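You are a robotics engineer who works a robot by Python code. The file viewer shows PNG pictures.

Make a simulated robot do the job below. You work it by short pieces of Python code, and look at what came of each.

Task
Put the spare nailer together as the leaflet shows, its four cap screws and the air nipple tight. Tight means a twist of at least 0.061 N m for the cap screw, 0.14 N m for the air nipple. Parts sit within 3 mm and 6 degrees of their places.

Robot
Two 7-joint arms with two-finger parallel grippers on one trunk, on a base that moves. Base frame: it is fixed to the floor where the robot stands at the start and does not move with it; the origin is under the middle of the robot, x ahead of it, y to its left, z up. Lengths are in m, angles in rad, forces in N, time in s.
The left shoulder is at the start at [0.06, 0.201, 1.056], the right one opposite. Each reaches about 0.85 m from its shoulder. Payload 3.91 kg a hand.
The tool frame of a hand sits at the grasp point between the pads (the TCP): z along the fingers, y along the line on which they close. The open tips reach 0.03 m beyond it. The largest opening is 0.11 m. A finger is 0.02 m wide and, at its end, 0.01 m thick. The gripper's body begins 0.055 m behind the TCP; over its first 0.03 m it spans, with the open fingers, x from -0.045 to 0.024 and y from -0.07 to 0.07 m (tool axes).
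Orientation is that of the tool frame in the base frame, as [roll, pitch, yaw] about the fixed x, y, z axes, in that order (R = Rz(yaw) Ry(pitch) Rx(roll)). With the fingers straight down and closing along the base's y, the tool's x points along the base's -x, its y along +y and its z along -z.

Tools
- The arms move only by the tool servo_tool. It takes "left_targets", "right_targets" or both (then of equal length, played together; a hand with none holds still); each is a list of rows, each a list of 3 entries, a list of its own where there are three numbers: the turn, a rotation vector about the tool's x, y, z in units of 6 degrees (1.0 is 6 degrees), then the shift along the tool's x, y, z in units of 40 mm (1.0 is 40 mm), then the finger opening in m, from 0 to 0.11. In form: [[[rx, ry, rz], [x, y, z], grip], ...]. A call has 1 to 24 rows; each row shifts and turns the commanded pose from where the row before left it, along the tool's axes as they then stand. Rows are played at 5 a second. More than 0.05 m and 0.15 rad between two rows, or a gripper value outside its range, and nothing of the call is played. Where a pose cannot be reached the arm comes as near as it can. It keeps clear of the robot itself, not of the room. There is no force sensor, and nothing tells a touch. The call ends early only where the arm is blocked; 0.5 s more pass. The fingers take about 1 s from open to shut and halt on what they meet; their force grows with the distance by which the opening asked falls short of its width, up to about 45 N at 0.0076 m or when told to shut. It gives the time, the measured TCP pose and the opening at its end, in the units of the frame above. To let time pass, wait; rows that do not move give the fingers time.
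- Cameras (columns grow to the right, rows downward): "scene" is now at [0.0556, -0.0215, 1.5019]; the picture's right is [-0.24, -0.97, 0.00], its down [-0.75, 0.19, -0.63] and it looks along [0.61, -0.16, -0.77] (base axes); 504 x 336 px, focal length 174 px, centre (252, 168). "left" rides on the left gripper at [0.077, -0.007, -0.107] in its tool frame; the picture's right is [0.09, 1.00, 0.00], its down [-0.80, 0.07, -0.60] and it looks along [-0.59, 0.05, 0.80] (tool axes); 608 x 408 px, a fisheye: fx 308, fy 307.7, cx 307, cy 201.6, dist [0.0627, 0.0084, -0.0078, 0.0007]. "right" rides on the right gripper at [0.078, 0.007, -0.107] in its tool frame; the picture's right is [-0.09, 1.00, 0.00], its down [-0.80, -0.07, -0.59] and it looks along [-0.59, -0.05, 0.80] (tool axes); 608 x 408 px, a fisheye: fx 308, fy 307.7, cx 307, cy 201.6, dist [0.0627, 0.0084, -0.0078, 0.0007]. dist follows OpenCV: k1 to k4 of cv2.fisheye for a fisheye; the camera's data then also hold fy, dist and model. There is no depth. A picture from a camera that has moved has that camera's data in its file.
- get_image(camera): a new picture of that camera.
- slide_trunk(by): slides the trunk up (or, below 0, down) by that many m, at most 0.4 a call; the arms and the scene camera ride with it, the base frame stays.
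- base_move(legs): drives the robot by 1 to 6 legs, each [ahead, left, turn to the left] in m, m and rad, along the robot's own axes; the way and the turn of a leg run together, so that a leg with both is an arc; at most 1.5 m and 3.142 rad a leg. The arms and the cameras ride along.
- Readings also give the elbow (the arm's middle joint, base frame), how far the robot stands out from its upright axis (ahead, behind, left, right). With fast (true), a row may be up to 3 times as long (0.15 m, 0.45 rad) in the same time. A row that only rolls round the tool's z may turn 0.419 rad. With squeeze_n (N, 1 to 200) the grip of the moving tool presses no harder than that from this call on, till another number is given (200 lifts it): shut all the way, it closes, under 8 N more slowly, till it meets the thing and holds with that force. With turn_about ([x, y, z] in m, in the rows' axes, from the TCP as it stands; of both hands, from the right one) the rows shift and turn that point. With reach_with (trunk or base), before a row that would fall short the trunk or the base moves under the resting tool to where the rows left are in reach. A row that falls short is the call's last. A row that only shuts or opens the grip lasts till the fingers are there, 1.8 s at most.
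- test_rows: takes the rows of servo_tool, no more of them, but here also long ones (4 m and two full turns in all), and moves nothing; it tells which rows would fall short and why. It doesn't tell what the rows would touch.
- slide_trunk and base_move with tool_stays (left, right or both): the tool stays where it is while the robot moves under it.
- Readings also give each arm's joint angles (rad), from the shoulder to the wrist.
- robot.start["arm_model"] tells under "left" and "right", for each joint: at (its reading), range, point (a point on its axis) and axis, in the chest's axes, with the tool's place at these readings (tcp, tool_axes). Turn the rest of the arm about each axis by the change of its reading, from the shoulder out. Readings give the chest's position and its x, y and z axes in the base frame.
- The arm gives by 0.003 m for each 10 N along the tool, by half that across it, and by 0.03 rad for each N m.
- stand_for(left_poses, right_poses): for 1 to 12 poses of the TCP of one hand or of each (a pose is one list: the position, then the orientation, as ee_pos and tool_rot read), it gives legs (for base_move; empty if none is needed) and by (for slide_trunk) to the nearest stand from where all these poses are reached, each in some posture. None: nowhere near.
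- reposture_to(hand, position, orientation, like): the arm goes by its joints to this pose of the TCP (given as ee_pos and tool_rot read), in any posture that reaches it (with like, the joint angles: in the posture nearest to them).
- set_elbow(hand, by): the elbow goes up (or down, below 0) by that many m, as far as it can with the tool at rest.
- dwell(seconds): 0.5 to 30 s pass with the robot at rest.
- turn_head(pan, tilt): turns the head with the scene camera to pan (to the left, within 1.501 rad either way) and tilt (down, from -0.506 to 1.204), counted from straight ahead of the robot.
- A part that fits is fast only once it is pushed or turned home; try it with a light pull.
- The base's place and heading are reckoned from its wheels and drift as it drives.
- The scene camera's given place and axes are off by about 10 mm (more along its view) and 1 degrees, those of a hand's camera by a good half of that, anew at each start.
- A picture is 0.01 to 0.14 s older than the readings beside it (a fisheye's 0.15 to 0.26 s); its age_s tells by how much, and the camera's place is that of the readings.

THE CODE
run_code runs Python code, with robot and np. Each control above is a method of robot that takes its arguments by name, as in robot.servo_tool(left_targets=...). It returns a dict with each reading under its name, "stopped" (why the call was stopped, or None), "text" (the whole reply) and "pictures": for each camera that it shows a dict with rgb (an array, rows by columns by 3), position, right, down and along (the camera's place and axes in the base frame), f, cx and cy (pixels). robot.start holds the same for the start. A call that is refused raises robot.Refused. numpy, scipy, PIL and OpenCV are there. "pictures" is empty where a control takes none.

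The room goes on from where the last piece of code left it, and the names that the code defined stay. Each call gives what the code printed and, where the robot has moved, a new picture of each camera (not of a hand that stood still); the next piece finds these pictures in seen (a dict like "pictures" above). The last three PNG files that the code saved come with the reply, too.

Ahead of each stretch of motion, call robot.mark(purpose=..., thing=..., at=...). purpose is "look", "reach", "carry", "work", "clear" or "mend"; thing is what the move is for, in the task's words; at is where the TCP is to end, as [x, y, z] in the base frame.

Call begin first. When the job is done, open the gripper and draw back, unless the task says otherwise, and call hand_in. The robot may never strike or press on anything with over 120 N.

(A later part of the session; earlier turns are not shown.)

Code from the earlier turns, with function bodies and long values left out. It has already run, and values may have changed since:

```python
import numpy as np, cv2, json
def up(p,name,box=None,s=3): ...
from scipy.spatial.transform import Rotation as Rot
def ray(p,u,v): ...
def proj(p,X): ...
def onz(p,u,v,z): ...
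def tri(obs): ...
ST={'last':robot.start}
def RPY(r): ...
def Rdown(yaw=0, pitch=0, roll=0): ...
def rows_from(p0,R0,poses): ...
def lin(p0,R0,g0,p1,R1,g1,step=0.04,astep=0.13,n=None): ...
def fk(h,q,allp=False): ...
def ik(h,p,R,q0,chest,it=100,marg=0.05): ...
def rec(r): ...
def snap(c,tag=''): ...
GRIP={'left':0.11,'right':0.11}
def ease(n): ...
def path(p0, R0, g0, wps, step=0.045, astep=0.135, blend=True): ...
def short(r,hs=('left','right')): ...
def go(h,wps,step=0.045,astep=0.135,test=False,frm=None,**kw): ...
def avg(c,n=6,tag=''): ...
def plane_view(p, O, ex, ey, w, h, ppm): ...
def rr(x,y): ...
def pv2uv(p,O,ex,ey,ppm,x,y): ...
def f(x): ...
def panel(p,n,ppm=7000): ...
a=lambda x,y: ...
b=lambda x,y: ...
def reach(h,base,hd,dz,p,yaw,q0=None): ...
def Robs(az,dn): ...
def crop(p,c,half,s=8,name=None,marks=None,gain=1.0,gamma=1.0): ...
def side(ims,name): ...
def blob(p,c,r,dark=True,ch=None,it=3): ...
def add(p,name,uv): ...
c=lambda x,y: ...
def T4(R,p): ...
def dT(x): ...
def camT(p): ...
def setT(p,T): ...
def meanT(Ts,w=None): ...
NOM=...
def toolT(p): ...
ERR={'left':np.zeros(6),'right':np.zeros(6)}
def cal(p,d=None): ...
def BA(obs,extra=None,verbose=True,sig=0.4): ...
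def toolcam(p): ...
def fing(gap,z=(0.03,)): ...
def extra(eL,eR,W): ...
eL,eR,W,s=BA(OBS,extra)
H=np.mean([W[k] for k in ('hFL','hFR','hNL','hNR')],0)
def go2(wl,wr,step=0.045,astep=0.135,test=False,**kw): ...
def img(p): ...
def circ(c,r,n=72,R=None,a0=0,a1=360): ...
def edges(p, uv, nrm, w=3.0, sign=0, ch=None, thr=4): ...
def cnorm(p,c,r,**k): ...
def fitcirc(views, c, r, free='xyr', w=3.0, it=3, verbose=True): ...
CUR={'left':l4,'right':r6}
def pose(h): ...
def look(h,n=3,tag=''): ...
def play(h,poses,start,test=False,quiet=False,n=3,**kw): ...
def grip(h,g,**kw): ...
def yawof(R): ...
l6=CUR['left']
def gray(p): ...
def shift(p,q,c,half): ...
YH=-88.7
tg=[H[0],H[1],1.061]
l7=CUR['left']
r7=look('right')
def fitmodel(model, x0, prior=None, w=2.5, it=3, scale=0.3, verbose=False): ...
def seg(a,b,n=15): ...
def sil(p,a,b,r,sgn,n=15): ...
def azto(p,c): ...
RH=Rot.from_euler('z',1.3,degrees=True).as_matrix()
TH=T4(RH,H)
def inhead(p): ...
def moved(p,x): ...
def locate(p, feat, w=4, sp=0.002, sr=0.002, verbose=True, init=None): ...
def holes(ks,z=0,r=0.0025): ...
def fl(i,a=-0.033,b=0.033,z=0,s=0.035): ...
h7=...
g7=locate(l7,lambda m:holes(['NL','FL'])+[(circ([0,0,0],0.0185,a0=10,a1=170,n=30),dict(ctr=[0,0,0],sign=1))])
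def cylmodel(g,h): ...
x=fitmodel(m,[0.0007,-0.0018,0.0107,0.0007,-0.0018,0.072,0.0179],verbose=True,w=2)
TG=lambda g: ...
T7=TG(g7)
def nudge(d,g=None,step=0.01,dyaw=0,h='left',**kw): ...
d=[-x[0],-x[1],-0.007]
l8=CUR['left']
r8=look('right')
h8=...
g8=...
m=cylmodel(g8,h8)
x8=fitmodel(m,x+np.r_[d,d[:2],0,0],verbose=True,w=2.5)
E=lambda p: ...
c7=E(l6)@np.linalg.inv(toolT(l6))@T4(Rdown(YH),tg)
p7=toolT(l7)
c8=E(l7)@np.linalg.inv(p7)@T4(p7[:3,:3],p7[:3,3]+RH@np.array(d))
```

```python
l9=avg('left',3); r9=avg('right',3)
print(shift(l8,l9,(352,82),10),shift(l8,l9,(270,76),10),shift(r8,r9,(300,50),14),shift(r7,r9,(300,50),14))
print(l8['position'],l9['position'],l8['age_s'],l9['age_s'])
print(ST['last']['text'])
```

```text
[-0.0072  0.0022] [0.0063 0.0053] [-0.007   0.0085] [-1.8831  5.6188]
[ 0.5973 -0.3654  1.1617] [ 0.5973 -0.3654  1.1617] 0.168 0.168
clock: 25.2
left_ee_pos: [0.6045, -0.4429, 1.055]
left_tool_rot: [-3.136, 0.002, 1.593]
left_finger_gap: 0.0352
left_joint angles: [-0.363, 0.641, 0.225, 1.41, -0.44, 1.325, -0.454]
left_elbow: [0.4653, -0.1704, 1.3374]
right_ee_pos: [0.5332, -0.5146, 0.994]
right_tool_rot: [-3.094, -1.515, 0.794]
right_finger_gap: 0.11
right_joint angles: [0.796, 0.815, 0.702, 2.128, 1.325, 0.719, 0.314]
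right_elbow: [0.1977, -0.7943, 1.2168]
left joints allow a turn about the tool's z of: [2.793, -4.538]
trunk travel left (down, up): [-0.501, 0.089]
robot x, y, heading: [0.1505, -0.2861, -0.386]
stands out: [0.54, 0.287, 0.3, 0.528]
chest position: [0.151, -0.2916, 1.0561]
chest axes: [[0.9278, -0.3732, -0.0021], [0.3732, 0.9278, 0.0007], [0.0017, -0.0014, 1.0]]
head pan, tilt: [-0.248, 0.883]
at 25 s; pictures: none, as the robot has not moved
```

```python
x8=fitmodel(m,[0,0.0006,0.0066,-0.0004,0.0006,0.072,0.0179],verbose=True,w=2); print(np.round(x8*1e3,2))
robot.mark(purpose='carry',thing='cylinder sleeve into the bore (step 2)',at=[H[0],H[1],1.0])
d=[-x8[0],-x8[1],-0.018]; nudge(d,step=0.006)
l9=CUR['left']; r9=look('right')
FRH=lambda m:holes(['NL','NR','FR'])
g9=locate(l9,lambda m:holes(['NL','FL'])+[(fl('L',s=0.0345),{}),(fl('N',0,0.03,s=0.0345),{}),(fl('F',0,0.03,s=0.0345),{})],init=g7['dx'],w=5)
print('tool moved',(TG(g9)[:3,3]-TG(g8)[:3,3])*1e3,'asked',np.array(d)*1e3,'now',TG(g9)[:3,3]*1e3)
print('ee',l9['tp'],'vision',(TH@TG(g9))[:3,3])
side([crop(l9,(305,140),(70,75),5,gamma=0.8),crop(r9,(322,100),(70,75),5,gamma=0.8)],'a.png')
```

```text
curves (n, median px): [(4, 1.97), (15, 0.92), (15, 0.32), (15, 0.15), (30, 0.24), (40, 0.19), (3, 1.79), (20, 0.15), (20, 0.23)]
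[ 0.07  1.1   6.64 -0.62  1.59 72.83 17.53]
t=26.4 left [ 0.6042 -0.4437  1.036 ] gap 0.0352 err mm [-0.6 -0.3 -1. ] deg [-0.01  0.08  0.01] q [-0.354, 0.66, 0.216, 1.44, -0.449, 1.276, -0.445] 
  curves (n, median px): [(24, 0.34), (24, 0.45), (14, 0.45), (15, 0.23), (15, 0.11)]
  camera shift mm [ 1.28 -0.03  0.31] deg [ 0.   -0.05 -0.03]
tool moved [  0.3168   0.203  -20.5132] asked [ -0.0659  -1.0981 -18.    ] now [-0.2239  1.0635 73.6315]
ee [ 0.604  -0.4448  1.0364] vision [ 0.6056 -0.4437  1.0364]
at 26 s; pictures: scene, left, a.png
```

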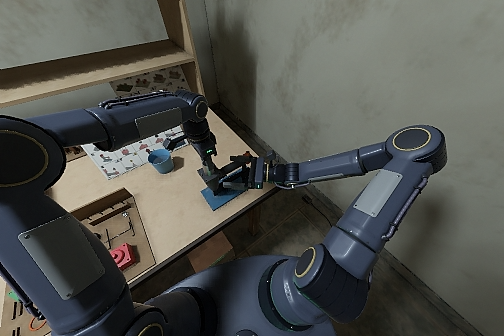

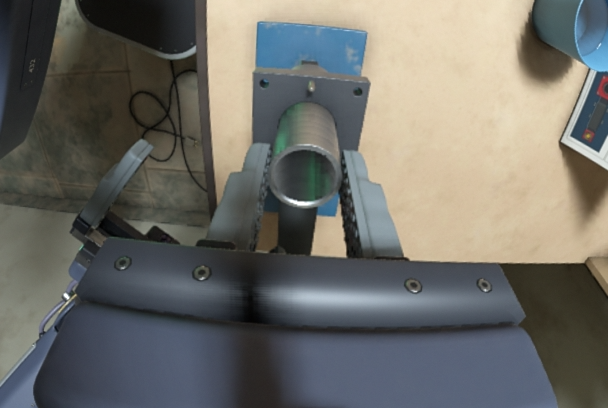

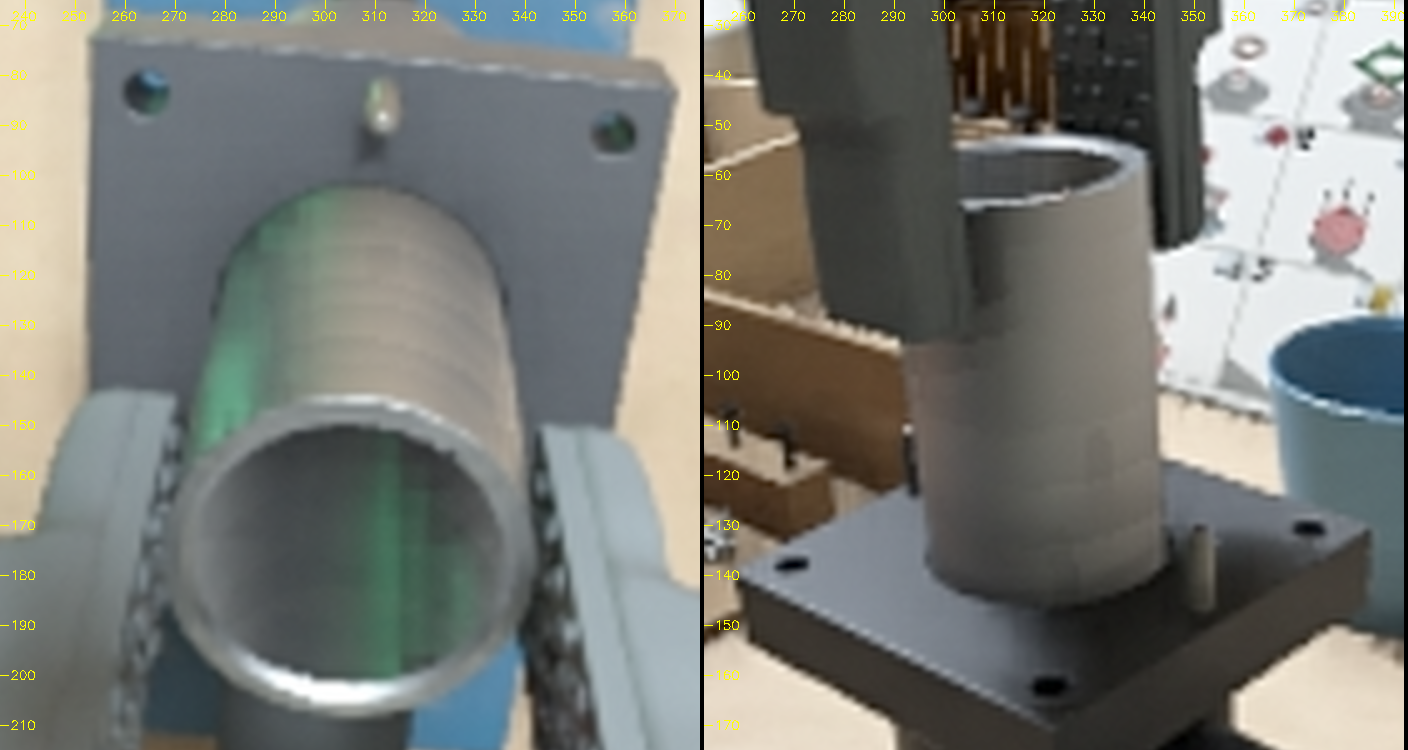

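```python
def hold(ps,k): return ps+[ps[-1]]*k
def nudge(d,g=None,step=0.01,dyaw=0,h='left',settle=1,**kw):
    p,R=pose(h); ps=path(p,R,GRIP[h],[(p+RH@np.array(d),Rot.from_euler('z',dyaw,degrees=True).as_matrix()@R,g)],step)
    return play(h,hold(ps,settle),(p,R),**kw)
FLH=lambda m:holes(['NL','FL'])+[(fl('L',s=0.0345),{}),(fl('N',0.012,0.03,s=0.0345),{}),(fl('F',0.012,0.03,s=0.0345),{})]
d=[0,-0.0005,-0.0415]; nudge(d,step=0.012)
l10=CUR['left']; r10=look('right')
g10=locate(l10,FLH,init=g9['dx'],w=5)
print('tool moved',(TG(g10)[:3,3]-TG(g9)[:3,3])*1e3,'asked',np.array(d)*1e3,'now',TG(g10)[:3,3]*1e3)
side([crop(l10,(305,150),(80,75),5,gamma=0.8),crop(r10,(322,110),(70,75),5,gamma=0.8)],'a.png')
```

```text
t=27.7 left [ 0.6045 -0.4435  0.9953] gap 0.0352 err mm [0.3 0.6 0.7] deg [-0.05 -0.2   0.03] q [-0.337, 0.703, 0.199, 1.508, -0.473, 1.162, -0.426] 
  curves (n, median px): [(22, 0.25), (24, 0.27), (15, 0.87), (15, 0.17), (15, 0.1)]
  camera shift mm [ 0.73 -0.19  1.18] deg [-0.01 -0.03 -0.19]
tool moved [ -0.4959  -0.0758 -39.8784] asked [  0.   -0.5 -41.5] now [-0.7197  0.9878 33.7531]
at 28 s; pictures: scene, left, a.png
```

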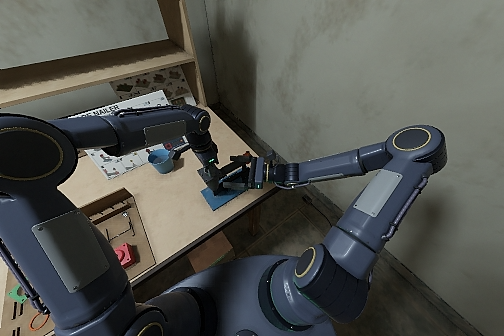

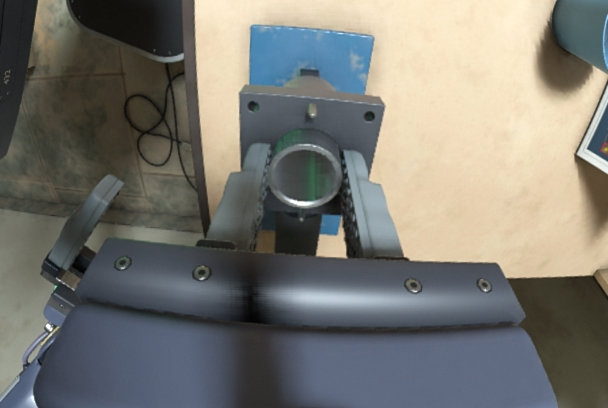

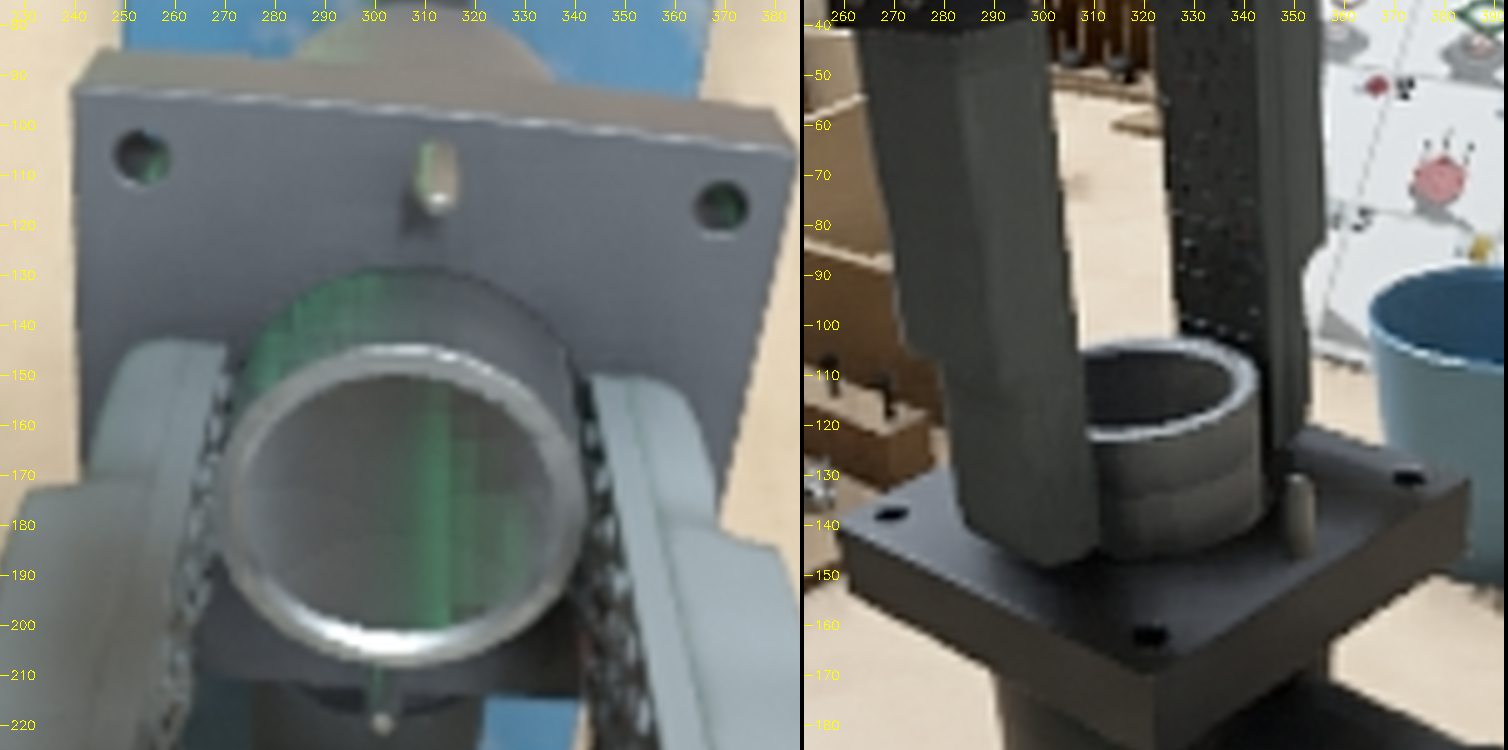

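```python
robot.mark(purpose='clear',thing='cylinder sleeve (step 2)',at=[H[0],H[1],0.995])
grip('left',0.046)
l11=CUR['left']; r11=look('right')
h11=locate(r11,FRH,init=h7['dx'])
x=fitmodel(lambda x:[(h11,circ([x[0],x[1],x[2]],0.015,30,a0=-20,a1=90),dict(ctr=x,sign=1)),(h11,circ([x[0],x[1],x[2]],0.018,30,a0=260,a1=330),dict(ctr=x,sign=-1))],[0,0,0.012],lambda x:x[:2]/0.0003,w=6,verbose=True); print(x*1e3)
side([crop(l11,(305,150),(80,75),5,gamma=0.8),crop(r11,(322,120),(70,65),6,gamma=0.8,marks=[proj(h11,circ(x,0.018,36))])],'a.png')
```

```text
t=28.5 left [ 0.6047 -0.4433  0.9953] gap 0.0461 err mm [0.1 0.2 0. ] deg [ 0.07 -0.   -0.01] q [-0.337, 0.703, 0.199, 1.506, -0.473, 1.162, -0.426] 
  curves (n, median px): [(23, 0.17), (24, 0.15), (22, 0.1)]
  camera shift mm [-2.22 -2.32 -0.75] deg [ 0.03  0.04 -0.26]
  curves (n, median px): [(30, 0.87), (30, 0.17)]
[-0.0815  0.1158 14.1498]
at 29 s; pictures: scene, left, a.png
```

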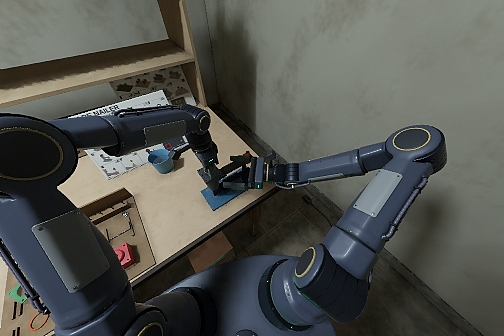

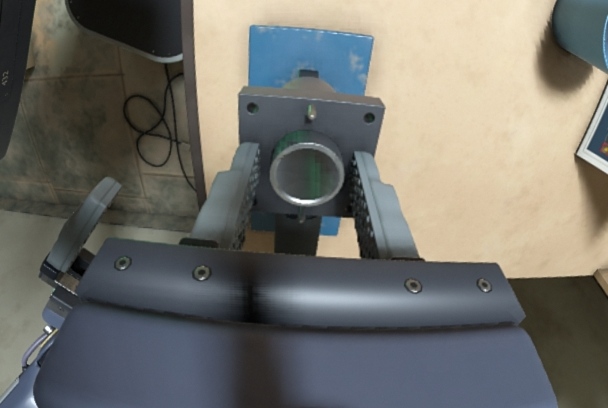

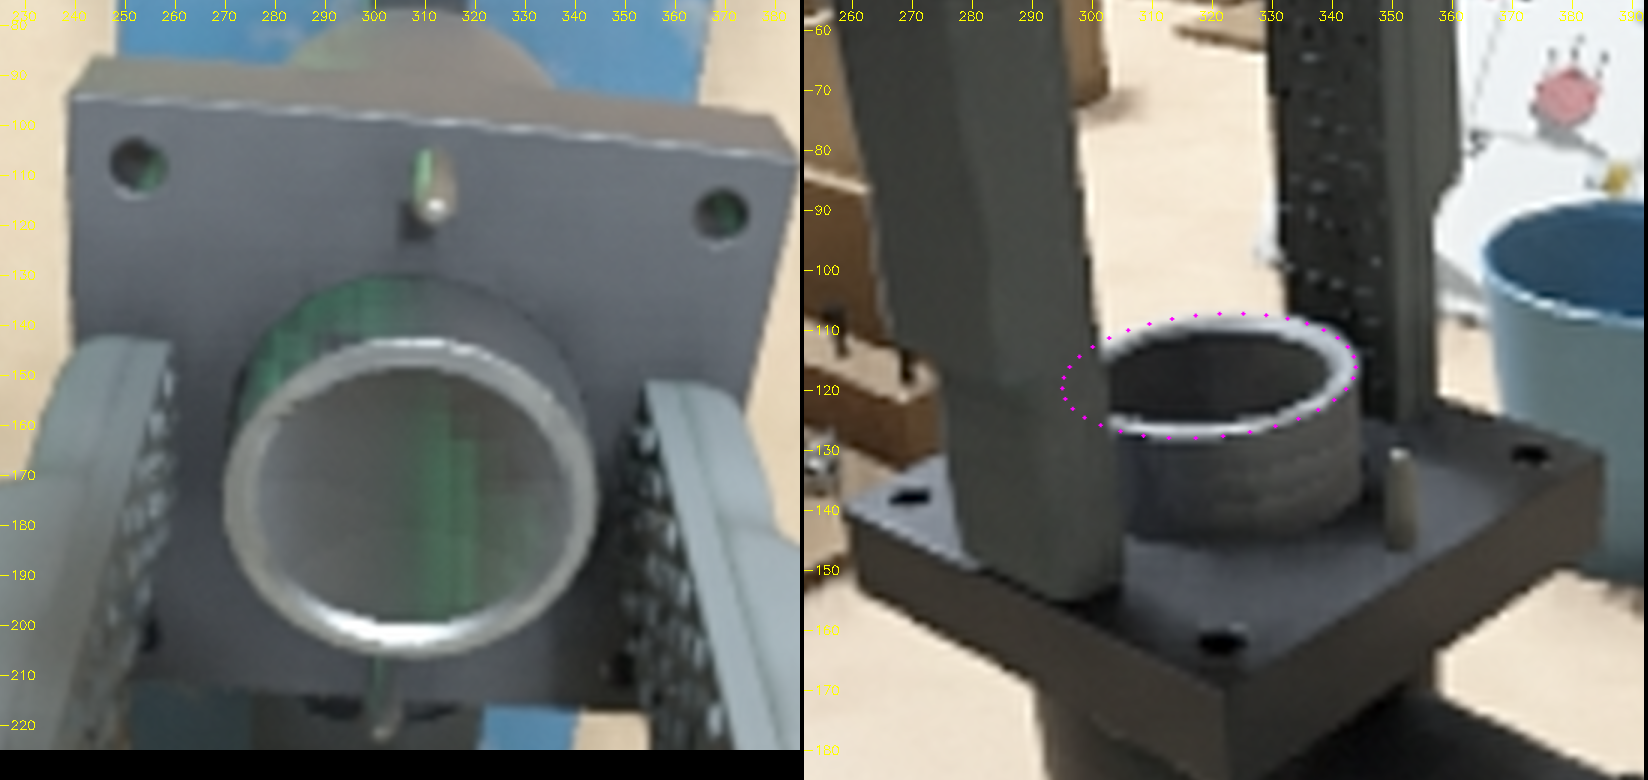

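```python
def tomat(xy,z,yaw,g,thing,via_z=None,test=False,up=0.035):
    p,R=pose('left'); tg=np.array([xy[0],xy[1],z]); y0=yawof(R)
    a=p+[0,0,up]; vz=via_z or max(z+0.07,0.93)
    d=tg[:2]-a[:2]; d/=np.linalg.norm(d)
    b=np.r_[a[:2]+d*0.10,a[2]+0.015]; c=np.r_[tg[:2]-d*0.04,vz]
    wps=[(a,R,GRIP['left'],0.025),(b,Rdown(y0+0.2*(yaw-y0)),g),(c,Rdown(y0+0.95*(yaw-y0)),g),(tg,Rdown(yaw),g,0.035)]
    if test: return go('left',wps,test=True)
    robot.mark(purpose='reach',thing=thing,at=[float(v) for v in tg])
    st=pose('left'); return play('left',hold(path(*st,GRIP['left'],wps),0),st)
tomat(W['bumper'],0.867,YH,0.046,'bumper',test=True)
tomat(W['bumper'],0.867,YH,0.046,'yellow bumper (step 3)')
l12=CUR['left']; c12=cal(l12); r12=look('right',4)
bc,br=fitcirc([(c12,dict(ch=[0.5,0.5,-1],sign=-1))],W['bumper'],0.0145,w=5)
crop(l12,(305,120),(150,110),4,'a.png',marks=[proj(c12,circ(bc,br,24))])
```

```text
15 every row is in reach
t=32.5 left [0.5622 0.0187 0.867 ] gap 0.046 err mm [ 2.9 -1.3  0. ] deg [ 0.2  -0.17 -0.14] q [0.597, 0.276, -0.25, 2.131, -0.353, 0.503, -1.707] 
circle [0.5585 0.0192 0.8017] d=28.88 mm n 70 med 0.13
at 33 s; pictures: scene, left, a.png
```

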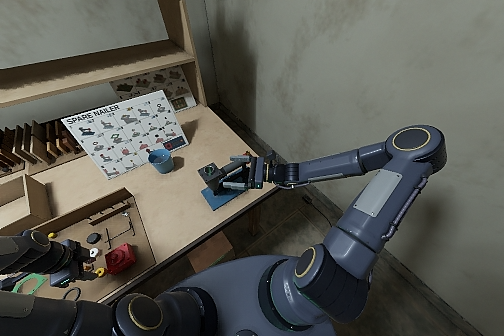

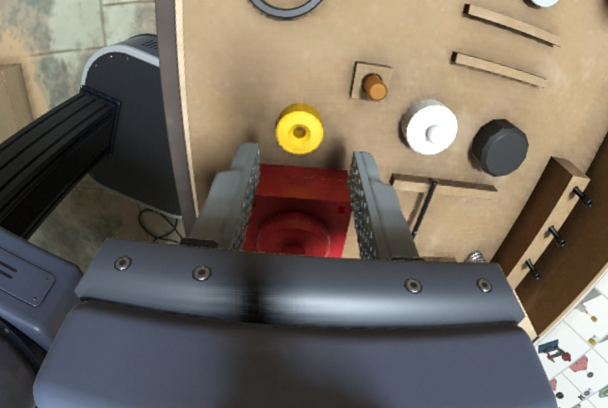

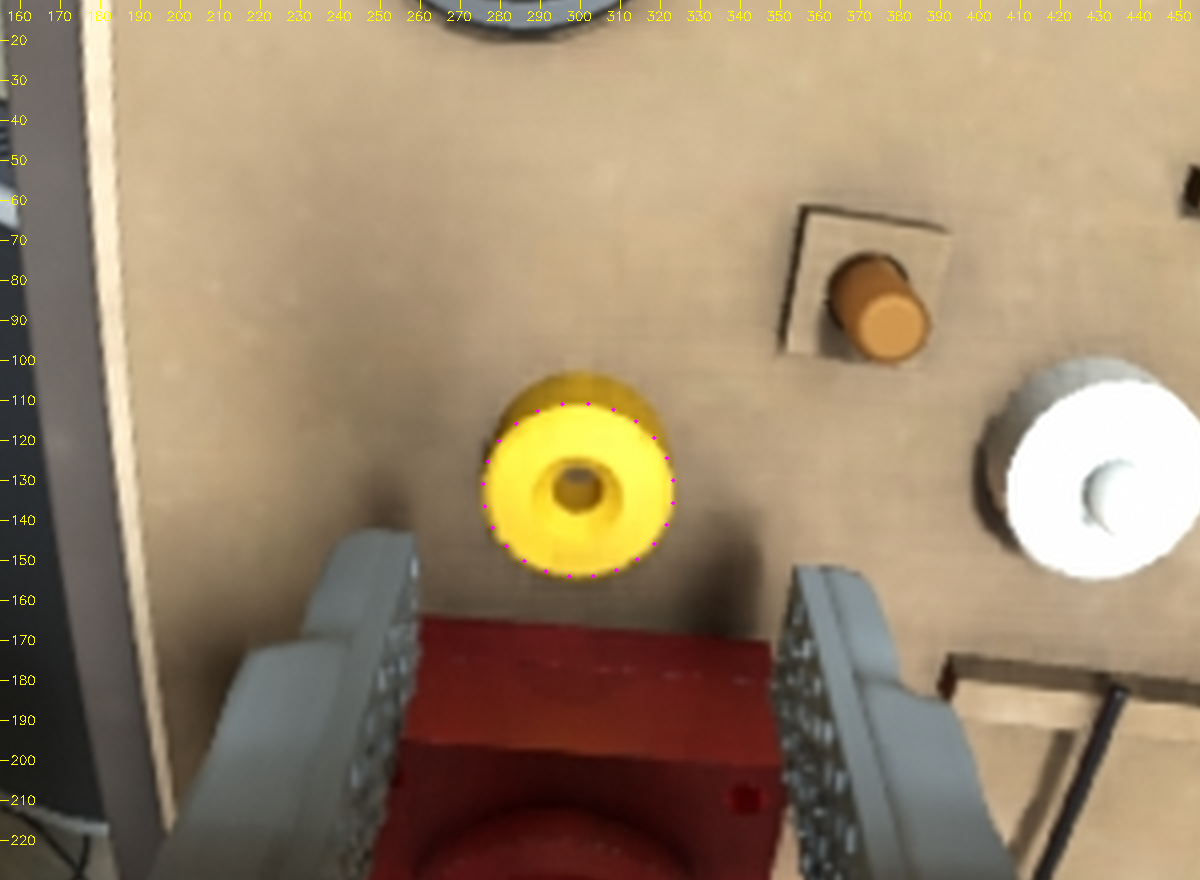

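```python
def down(tg,g=None,yaw=None,step=0.02,settle=1,**kw):
    p,R=pose('left'); R1=Rdown(yawof(R) if yaw is None else yaw)
    return play('left',hold(path(p,R,GRIP['left'],[(tg,R1,g)],step),settle),(p,R),**kw)
tg=[bc[0],bc[1],0.8245]
robot.mark(purpose='reach',thing='yellow bumper (step 3)',at=tg)
down(tg,0.040,YH)
l13=CUR['left']; c13=cal(l13)
o=dict(ch=[0.5,0.5,-1],sign=-1)
b2,_=fitcirc([(c13,o)],bc,0.0145,w=5)
t13=toolcam(l13); bt,_=fitcirc([(t13,o)],(np.linalg.inv(toolT(l13))@np.r_[b2,1])[:3],0.01445,free='xyz')
crop(l13,(305,150),(100,70),6,'a.png',marks=[proj(t13,circ(bt,0.01445,24)),(proj(t13,circ(bt+[0,0,0.016],0.01445,24)),(0,255,255))])
```

```text
t=34.3 left [0.5583 0.0214 0.824 ] gap 0.0402 err mm [-0.1  2.2 -0.5] deg [-0.18 -0.26 -0.15] q [0.651, 0.407, -0.25, 2.138, -0.356, 0.354, -1.717] 
circle [0.5592 0.0212 0.8017] d=29.07 mm n 72 med 0.19
circle [0.0001 0.0007 0.0219] d=28.90 mm n 72 med 0.18
at 34 s; pictures: scene, left, a.png
```

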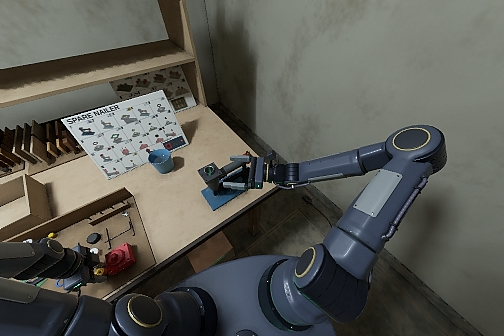

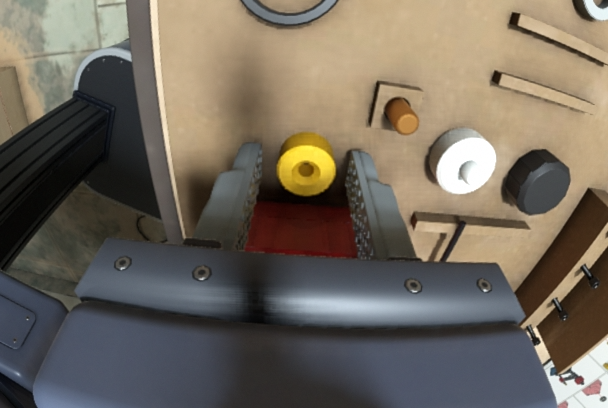

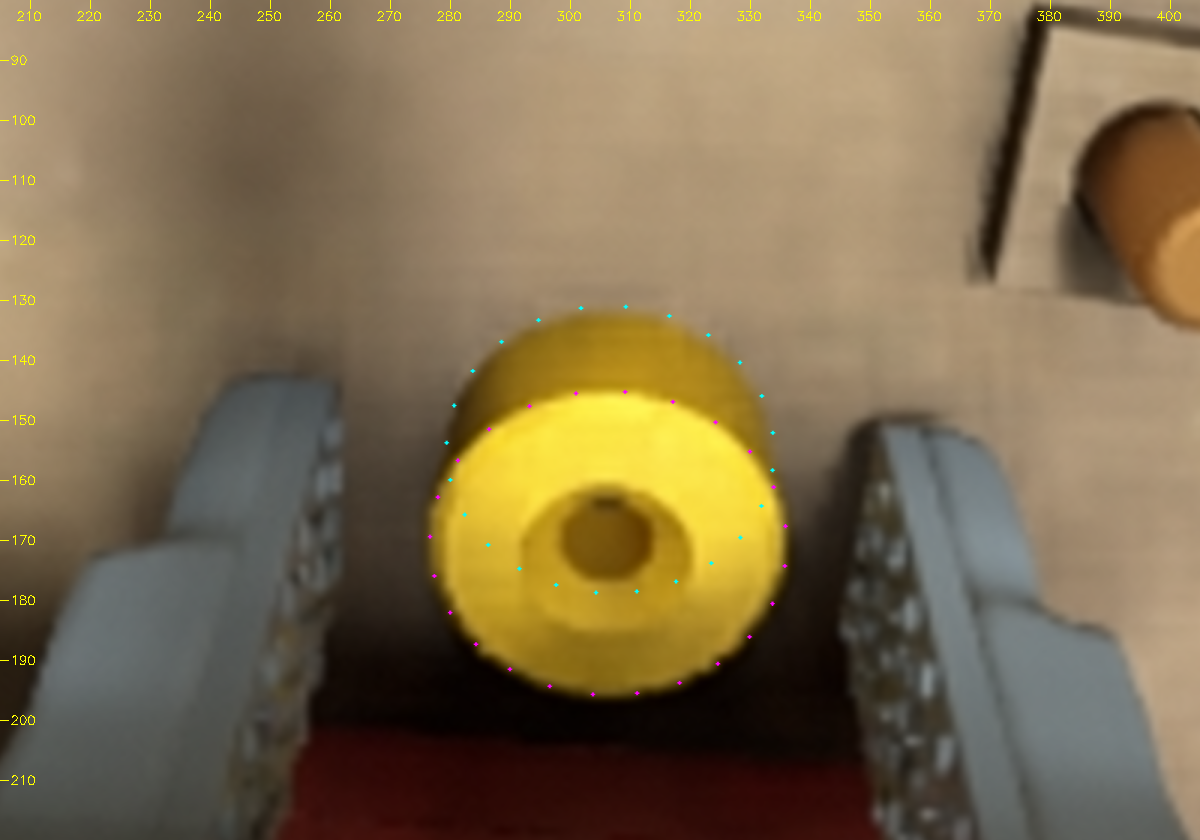

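```python
def tohead(z,thing,xy=None,yaw=None,lift=0.05,clear=0.028,test=False,settle=2):
    p,R=pose('left'); xy=H[:2] if xy is None else np.array(xy)[:2]; yaw=YH if yaw is None else yaw; y0=yawof(R); g=GRIP['left']
    tg=np.r_[xy,z]; d=xy-p[:2]; Ld=np.linalg.norm(d); d/=Ld
    wps=[(p+[0,0,lift],R,g,0.025),(np.r_[p[:2]+d*0.06,p[2]+lift+0.05],Rdown(y0+0.12*(yaw-y0)),g),(np.r_[xy-d*0.12,z+clear+0.005],Rdown(y0+0.9*(yaw-y0)),g),(np.r_[xy-d*0.008,z+clear-0.004],Rdown(yaw),g,0.035),(tg,Rdown(yaw),g,0.015)]
    if test: return go('left',wps,test=True)
    robot.mark(purpose='carry',thing=thing,at=[float(v) for v in tg])
    return play('left',hold(path(p,R,g,wps),settle),(p,R))
grip('left',0.0,squeeze_n=20)
tohead(1.020,'yellow bumper (step 3)')
l14=CUR['left']; r14=look('right')
side([crop(l14,(305,150),(80,75),5,gamma=0.8),crop(r14,(322,105),(70,65),6,gamma=0.8)],'a.png')
```

```text
t=35.3 left [0.5577 0.0214 0.8238] gap 0.0274 err mm [-0.6 -0.  -0.2] deg [0.07 0.09 0.02] q [0.649, 0.405, -0.25, 2.138, -0.356, 0.36, -1.716] 
t=40.0 left [ 0.6059 -0.4465  1.0198] gap 0.0274 err mm [ 0.  -1.8 -0.2] deg [-0.14  0.2  -0.11] q [-0.361, 0.682, 0.192, 1.457, -0.447, 1.227, -0.447]
at 40 s; pictures: scene, left, a.png
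```

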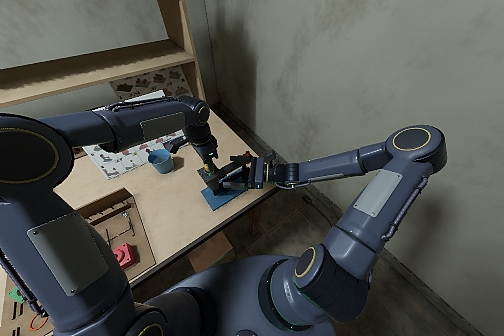

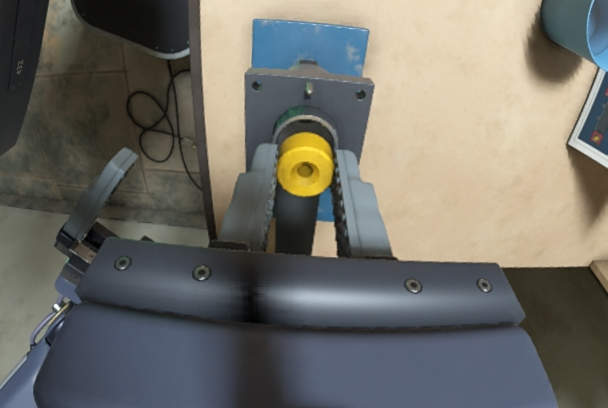

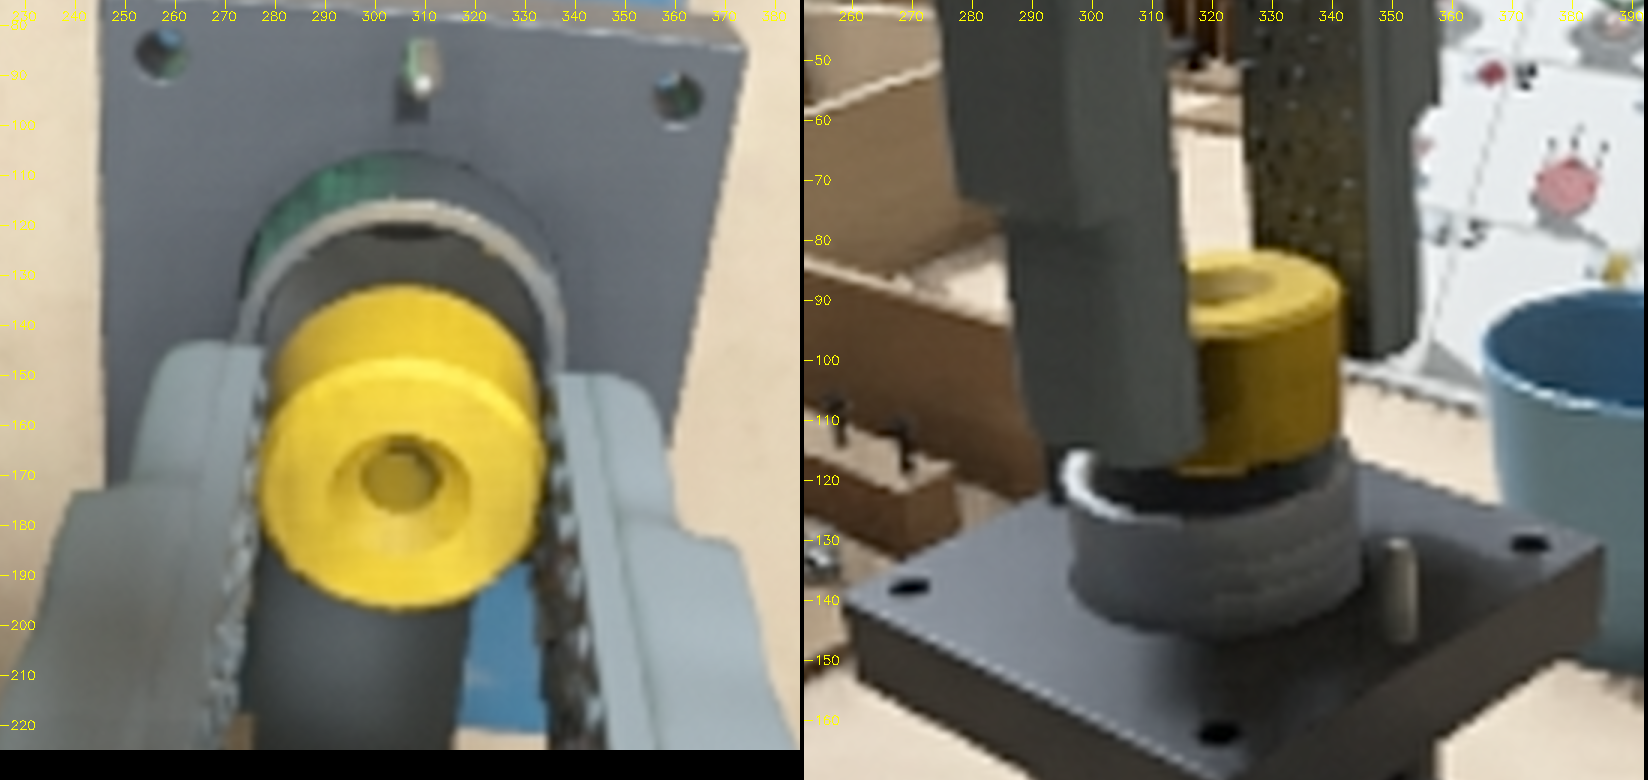

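```python
g14=locate(l14,lambda m:FLH(m)+[(circ([0,0,0.014],0.015,20,a0=40,a1=140),dict(ctr=[0,0,0.014],sign=1,w=2.5))],init=g9['dx'],w=4)
h14=locate(r14,FRH,init=h7['dx'])
Y=dict(ch=[0.5,0.5,-1],sign=-1)
def mb(x):
    t=x[:3]; b=t-[0,0,x[4]]; r=x[3]
    return [(g14,circ(t,r,30,a0=215,a1=325),dict(ctr=t,**Y)),(g14,circ(b,r,30,a0=25,a1=155),dict(ctr=b,**Y)),(g14,circ(t,0.007,30),dict(ctr=t)),
            (h14,sil(h14,t-[0,0,0.002],b+[0,0,0.002],r,1),dict(ctr=t,**Y)),(h14,circ(b,r,20,a0=235,a1=310),dict(ctr=b,**Y)),(h14,circ(t,r,20,a0=-20,a1=60),dict(ctr=t,**Y))]
print('tool',TG(g14)[:3,3]*1e3)
x=fitmodel(mb,[0.001,-0.001,0.036,0.0145,0.016],w=3,verbose=True); print(x*1e3)
cy=[circ([0,0,0.014],0.018,36),circ([0,0,0.014],0.015,36)]
side([crop(l14,(305,150),(60,60),7,gamma=0.8,marks=[proj(p,X) for p,X,o in mb(x) if p is g14]+[(proj(g14,np.vstack(cy)),(0,255,255))]),crop(r14,(322,110),(45,45),9,gamma=0.8,marks=[proj(p,X) for p,X,o in mb(x) if p is h14]+[(proj(h14,np.vstack(cy)),(0,255,255))])],'a.png')
```

```text
curves (n, median px): [(22, 0.38), (24, 0.45), (15, 0.6), (15, 0.24), (15, 0.11), (2, 1.63)]
  camera shift mm [ 1.15 -0.65 -1.2 ] deg [-0.01 -0.02 -0.06]
  curves (n, median px): [(24, 0.14), (24, 0.14), (22, 0.11)]
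  camera shift mm [-0.31 -3.4   0.02] deg [ 0.06  0.19 -0.02]
tool [ 1.1109 -2.4928 55.9131]
  curves (n, median px): [(30, 0.15), (30, 0.08), (28, 0.32), (0, None), (20, 0.17), (20, 0.15)]
[ 1.0797 -1.8913 36.8463 13.5395 17.7032]
at 40 s; pictures: a.png
```

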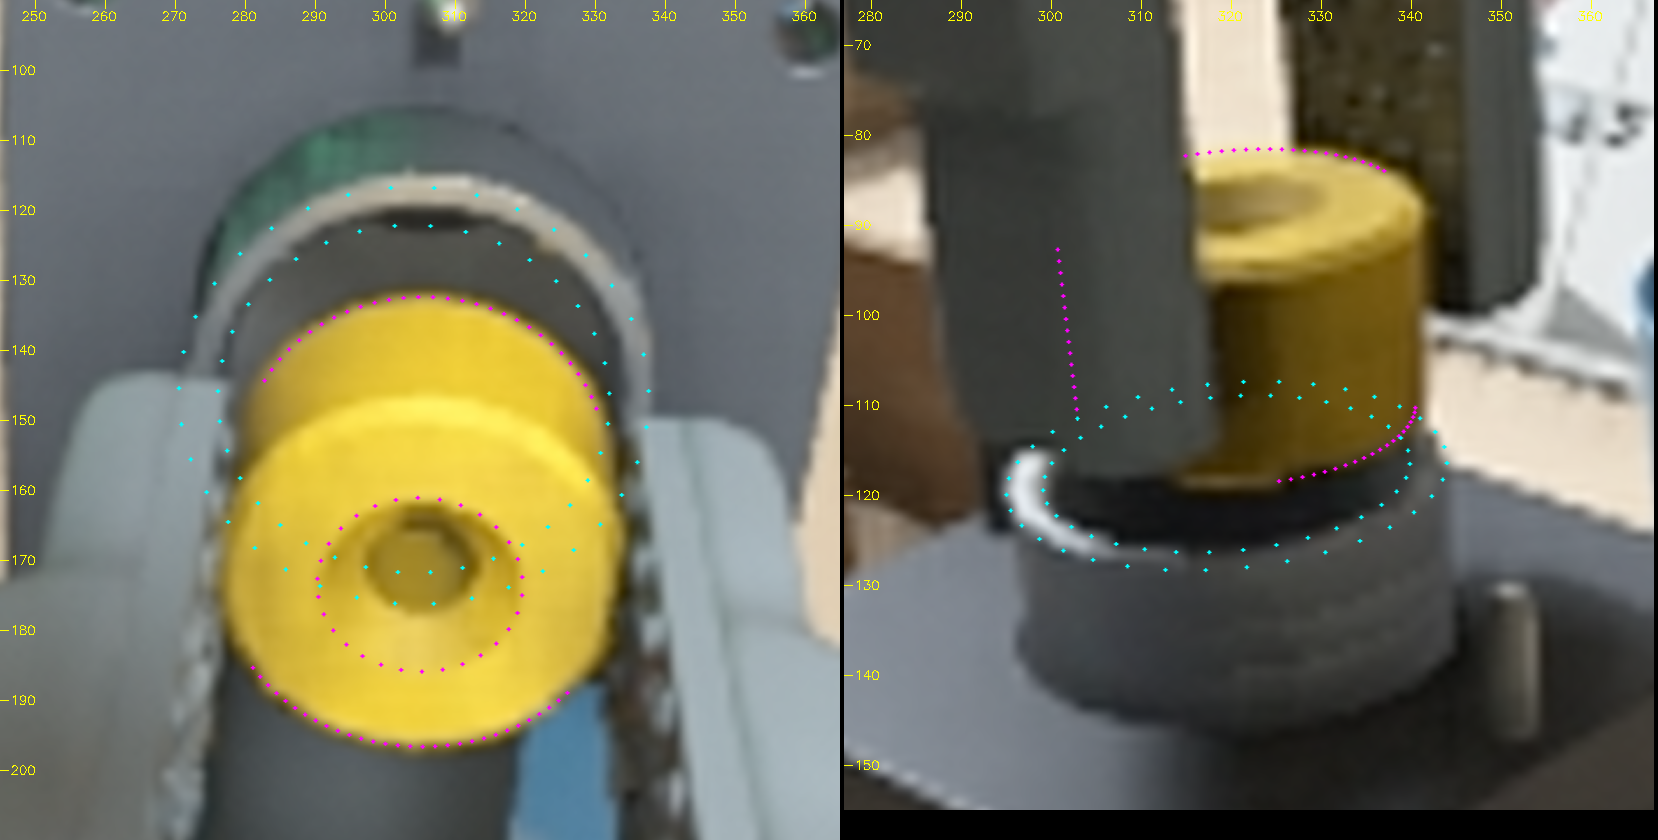

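```python
def mc(g,h,ga=(35,145)):
    def m(x):
        t=x[:3]
        return [(g,circ(t,x[3],24,a0=ga[0],a1=ga[1]),dict(ctr=t,sign=1)),(g,circ(t,0.018,24,a0=ga[0],a1=ga[1]),dict(ctr=t,sign=-1)),
                (h,sil(h,t-[0,0,0.002],t-[0,0,0.012],0.018,1,8),dict(ctr=t)),(h,sil(h,t-[0,0,0.002],t-[0,0,0.012],0.018,-1,8),dict(ctr=t)),(h,circ(t,x[3],20,a0=190,a1=290),dict(ctr=t,sign=1))]
    return m
m=mc(g14,h14); xc=fitmodel(m,[0.0005,0.0008,0.014,0.0153],w=2.5,verbose=True); print(xc*1e3)
def mb(x):
    t=x[:3]; b=t-[0,0,x[4]]; r=x[3]
    return [(g14,circ(t-[0,0,.001],r,30,a0=215,a1=325),dict(ctr=t,**Y)),(g14,circ(b+[0,0,.001],r,30,a0=25,a1=155),dict(ctr=b,**Y)),
            (h14,sil(h14,t-[0,0,0.002],b+[0,0,0.002],r,-1),dict(ctr=t,**Y)),(h14,circ(b,r-.001,20,a0=235,a1=310),dict(ctr=b,**Y)),(h14,circ(t,r-.001,20,a0=-20,a1=60),dict(ctr=t,**Y))]
x=fitmodel(mb,[0.001,-0.002,0.036,0.014,0.017],w=2.5,verbose=True); print(x*1e3)
side([crop(l14,(305,150),(60,60),7,gamma=0.8,marks=[proj(p,X) for p,X,o in mb(x)+m(xc) if p is g14]),crop(r14,(322,110),(45,45),9,gamma=0.8,marks=[proj(p,X) for p,X,o in mb(x)+m(xc) if p is h14])],'a.png')
```

```text
curves (n, median px): [(24, 0.14), (24, 0.17), (7, 0.31), (8, 0.25), (20, 0.16)]
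[ 0.7716  0.8436 13.782  15.7984]
  curves (n, median px): [(30, 0.16), (30, 0.13), (15, 0.79), (20, 0.33), (20, 0.26)]
[ 1.1606 -2.0638 36.8702 14.0397 17.8843]
at 40 s; pictures: a.png
```

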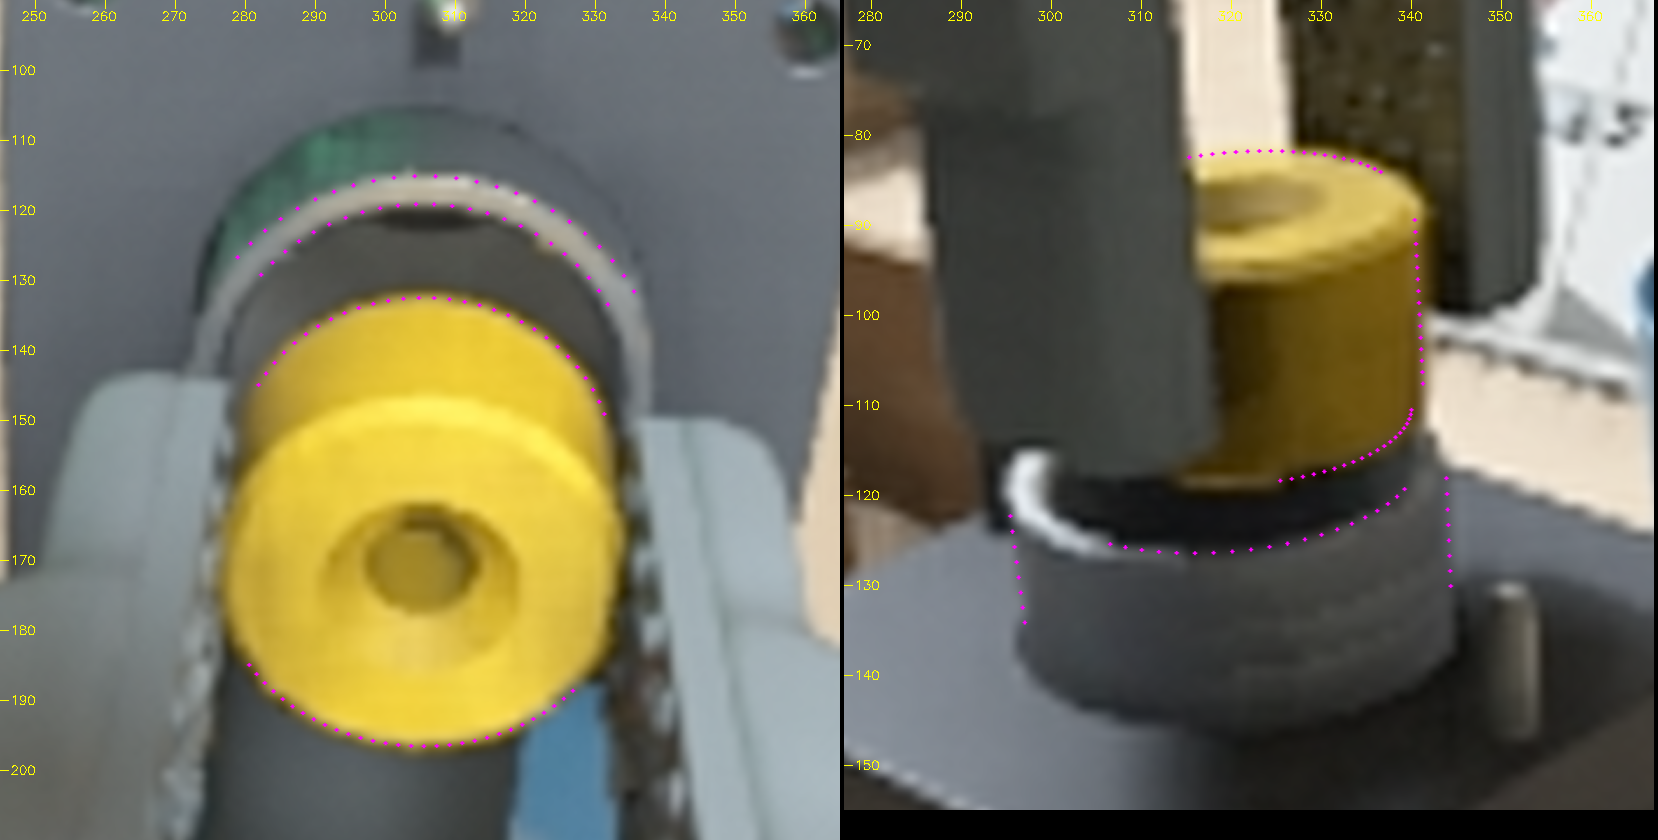

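```python
def insert(dxy,dz1,dz2,step=0.004,settle=1,dyaw=0,**kw):
    p,R=pose('left'); g=GRIP['left']; R1=Rot.from_euler('z',dyaw,degrees=True).as_matrix()@R
    a=p+RH@np.r_[dxy[:2],dz1]; b=a+[0,0,dz2]
    ps=[(a,R1,g),(a,R1,g)]+path(a,R1,g,[(b,R1,g)],step)
    return play('left',hold(ps,settle),(p,R),**kw)
def both(name='a.png',lc=(305,150),lh=(80,75),rc=(322,105),rh=(70,65),lm=None,rm=None,gamma=0.8,s=5):
    side([crop(CUR['left'],lc,lh,s,gamma=gamma,marks=lm),crop(CUR['right'],rc,rh,s+1,gamma=gamma,marks=rm)],name)
robot.mark(purpose='carry',thing='yellow bumper into the cylinder (step 3)',at=[H[0],H[1],1.009])
insert([-0.0004,0.0029],-0.002,-0.0085); look('right')
g15=locate(CUR['left'],FLH,init=g9['dx'],w=4); print('tool',TG(g15)[:3,3]*1e3)
both()
```

```text
t=41.5 left [ 0.6079 -0.4444  1.0128] gap 0.0274 err mm [ 2.5 -0.7  3.4] deg [ 0.07 -0.1   0.07] q [-0.353, 0.684, 0.187, 1.477, -0.452, 1.204, -0.449] 
  curves (n, median px): [(22, 0.29), (24, 0.21), (14, 0.94), (15, 0.12), (15, 0.15)]
  camera shift mm [-0.14  0.76 -0.63] deg [ 0.   -0.02 -0.17]
tool [ 1.715   1.0683 49.4032]
at 42 s; pictures: scene, left, a.png
```

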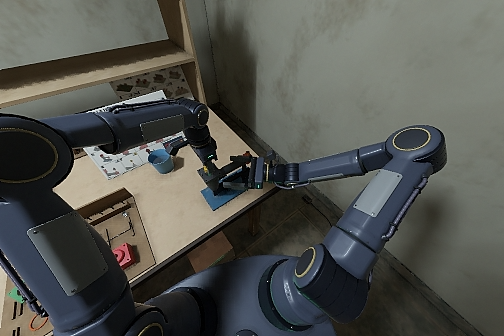

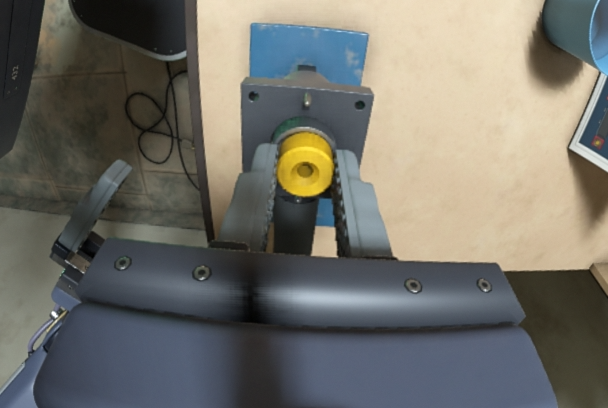

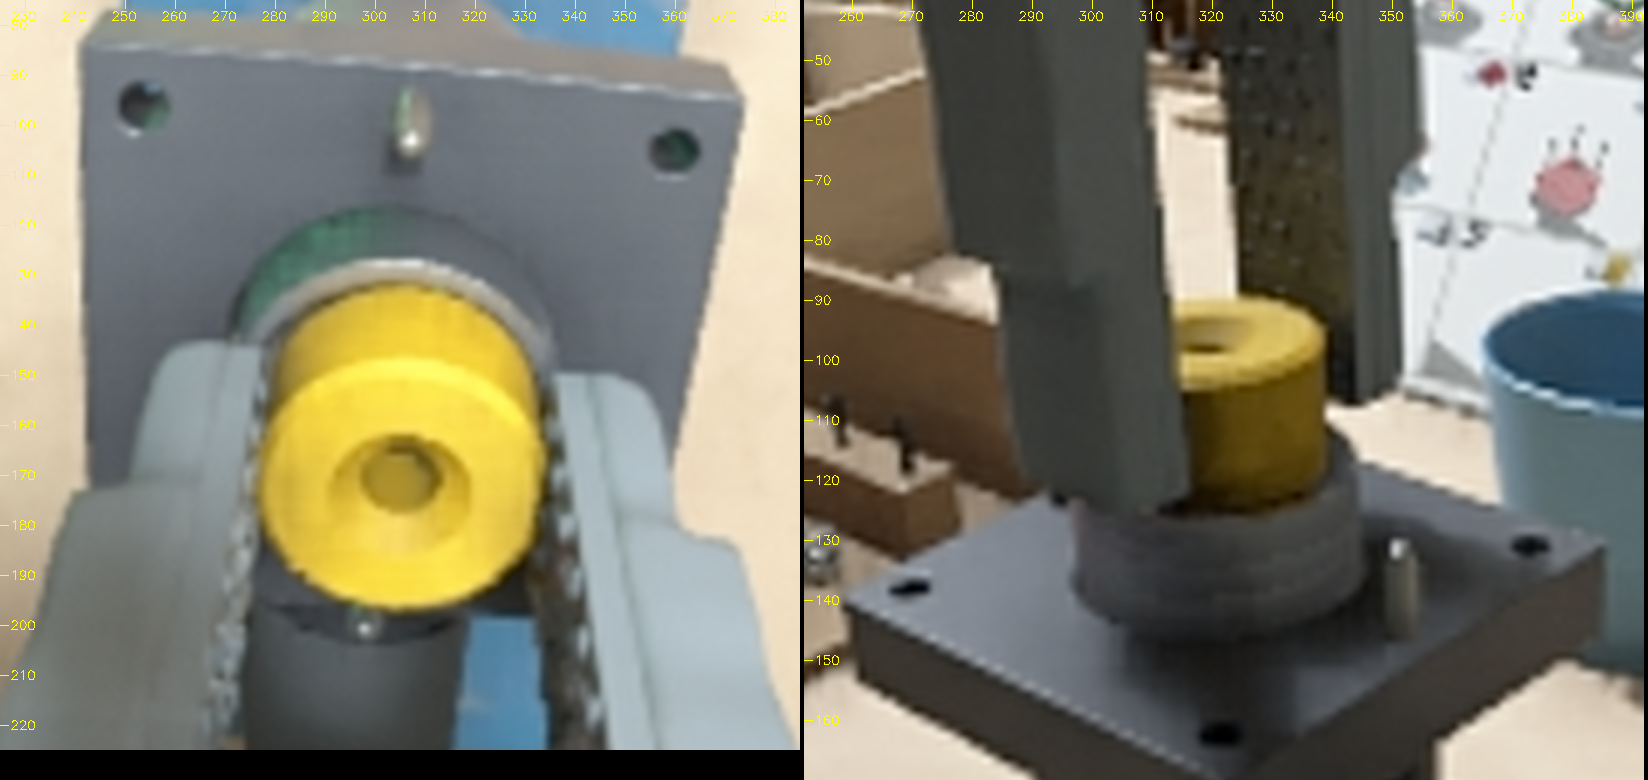

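```python
l15=CUR['left']
def hp(T): return (np.linalg.inv(TH)@T)[:3,3]*1e3
seq=[(l7,g7,l8,g8,(-0.87,1.87,-7)),(l8,g8,l9,g9,(-0.07,-1.1,-18)),(l9,g9,l10,g10,(0,-0.5,-41.5)),(l14,g14,l15,g15,(-0.4,2.9,-10.5))]
for p,g,p2,g2,d in seq:
    v=TG(g)[:3,3]*1e3; v2=TG(g2)[:3,3]*1e3
    print('move err',np.round(v2-v-d,1),'| ee-vis before',np.round(hp(E(p))-v,1),'cam-vis before',np.round(hp(camT(p)@np.linalg.inv(NOM['left']))-v,1),'| ee-vis after',np.round(hp(E(p2))-v2,1),'cam-vis after',np.round(hp(camT(p2)@np.linalg.inv(NOM['left']))-v2,1))
```

```text
move err [0.  0.8 3. ] | ee-vis before [-1.1  0.   1.6] cam-vis before [-0.5  2.2  1.7] | ee-vis after [-0.7  1.  -1.9] cam-vis after [ 0.1  2.2 -1.8]
move err [ 0.4  1.3 -2.5] | ee-vis before [-0.7  1.  -1.9] cam-vis before [ 0.1  2.2 -1.8] | ee-vis after [-1.6 -1.1  0. ] cam-vis after [-1.   1.2 -0.7]
move err [-0.5  0.4  1.6] | ee-vis before [-1.6 -1.1  0. ] cam-vis before [-1.   1.2 -0.7] | ee-vis after [-0.9 -0.7 -1.3] cam-vis after [-0.2  1.2 -1.1]
move err [1.  0.7 4. ] | ee-vis before [-1.3  0.2  1.2] cam-vis before [-0.9  1.1  1.2] | ee-vis after [ 0.7 -1.2 -0. ] cam-vis after [ 0.  -0.3  1.3]
at 42 s; pictures: none, as the robot has not moved
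```

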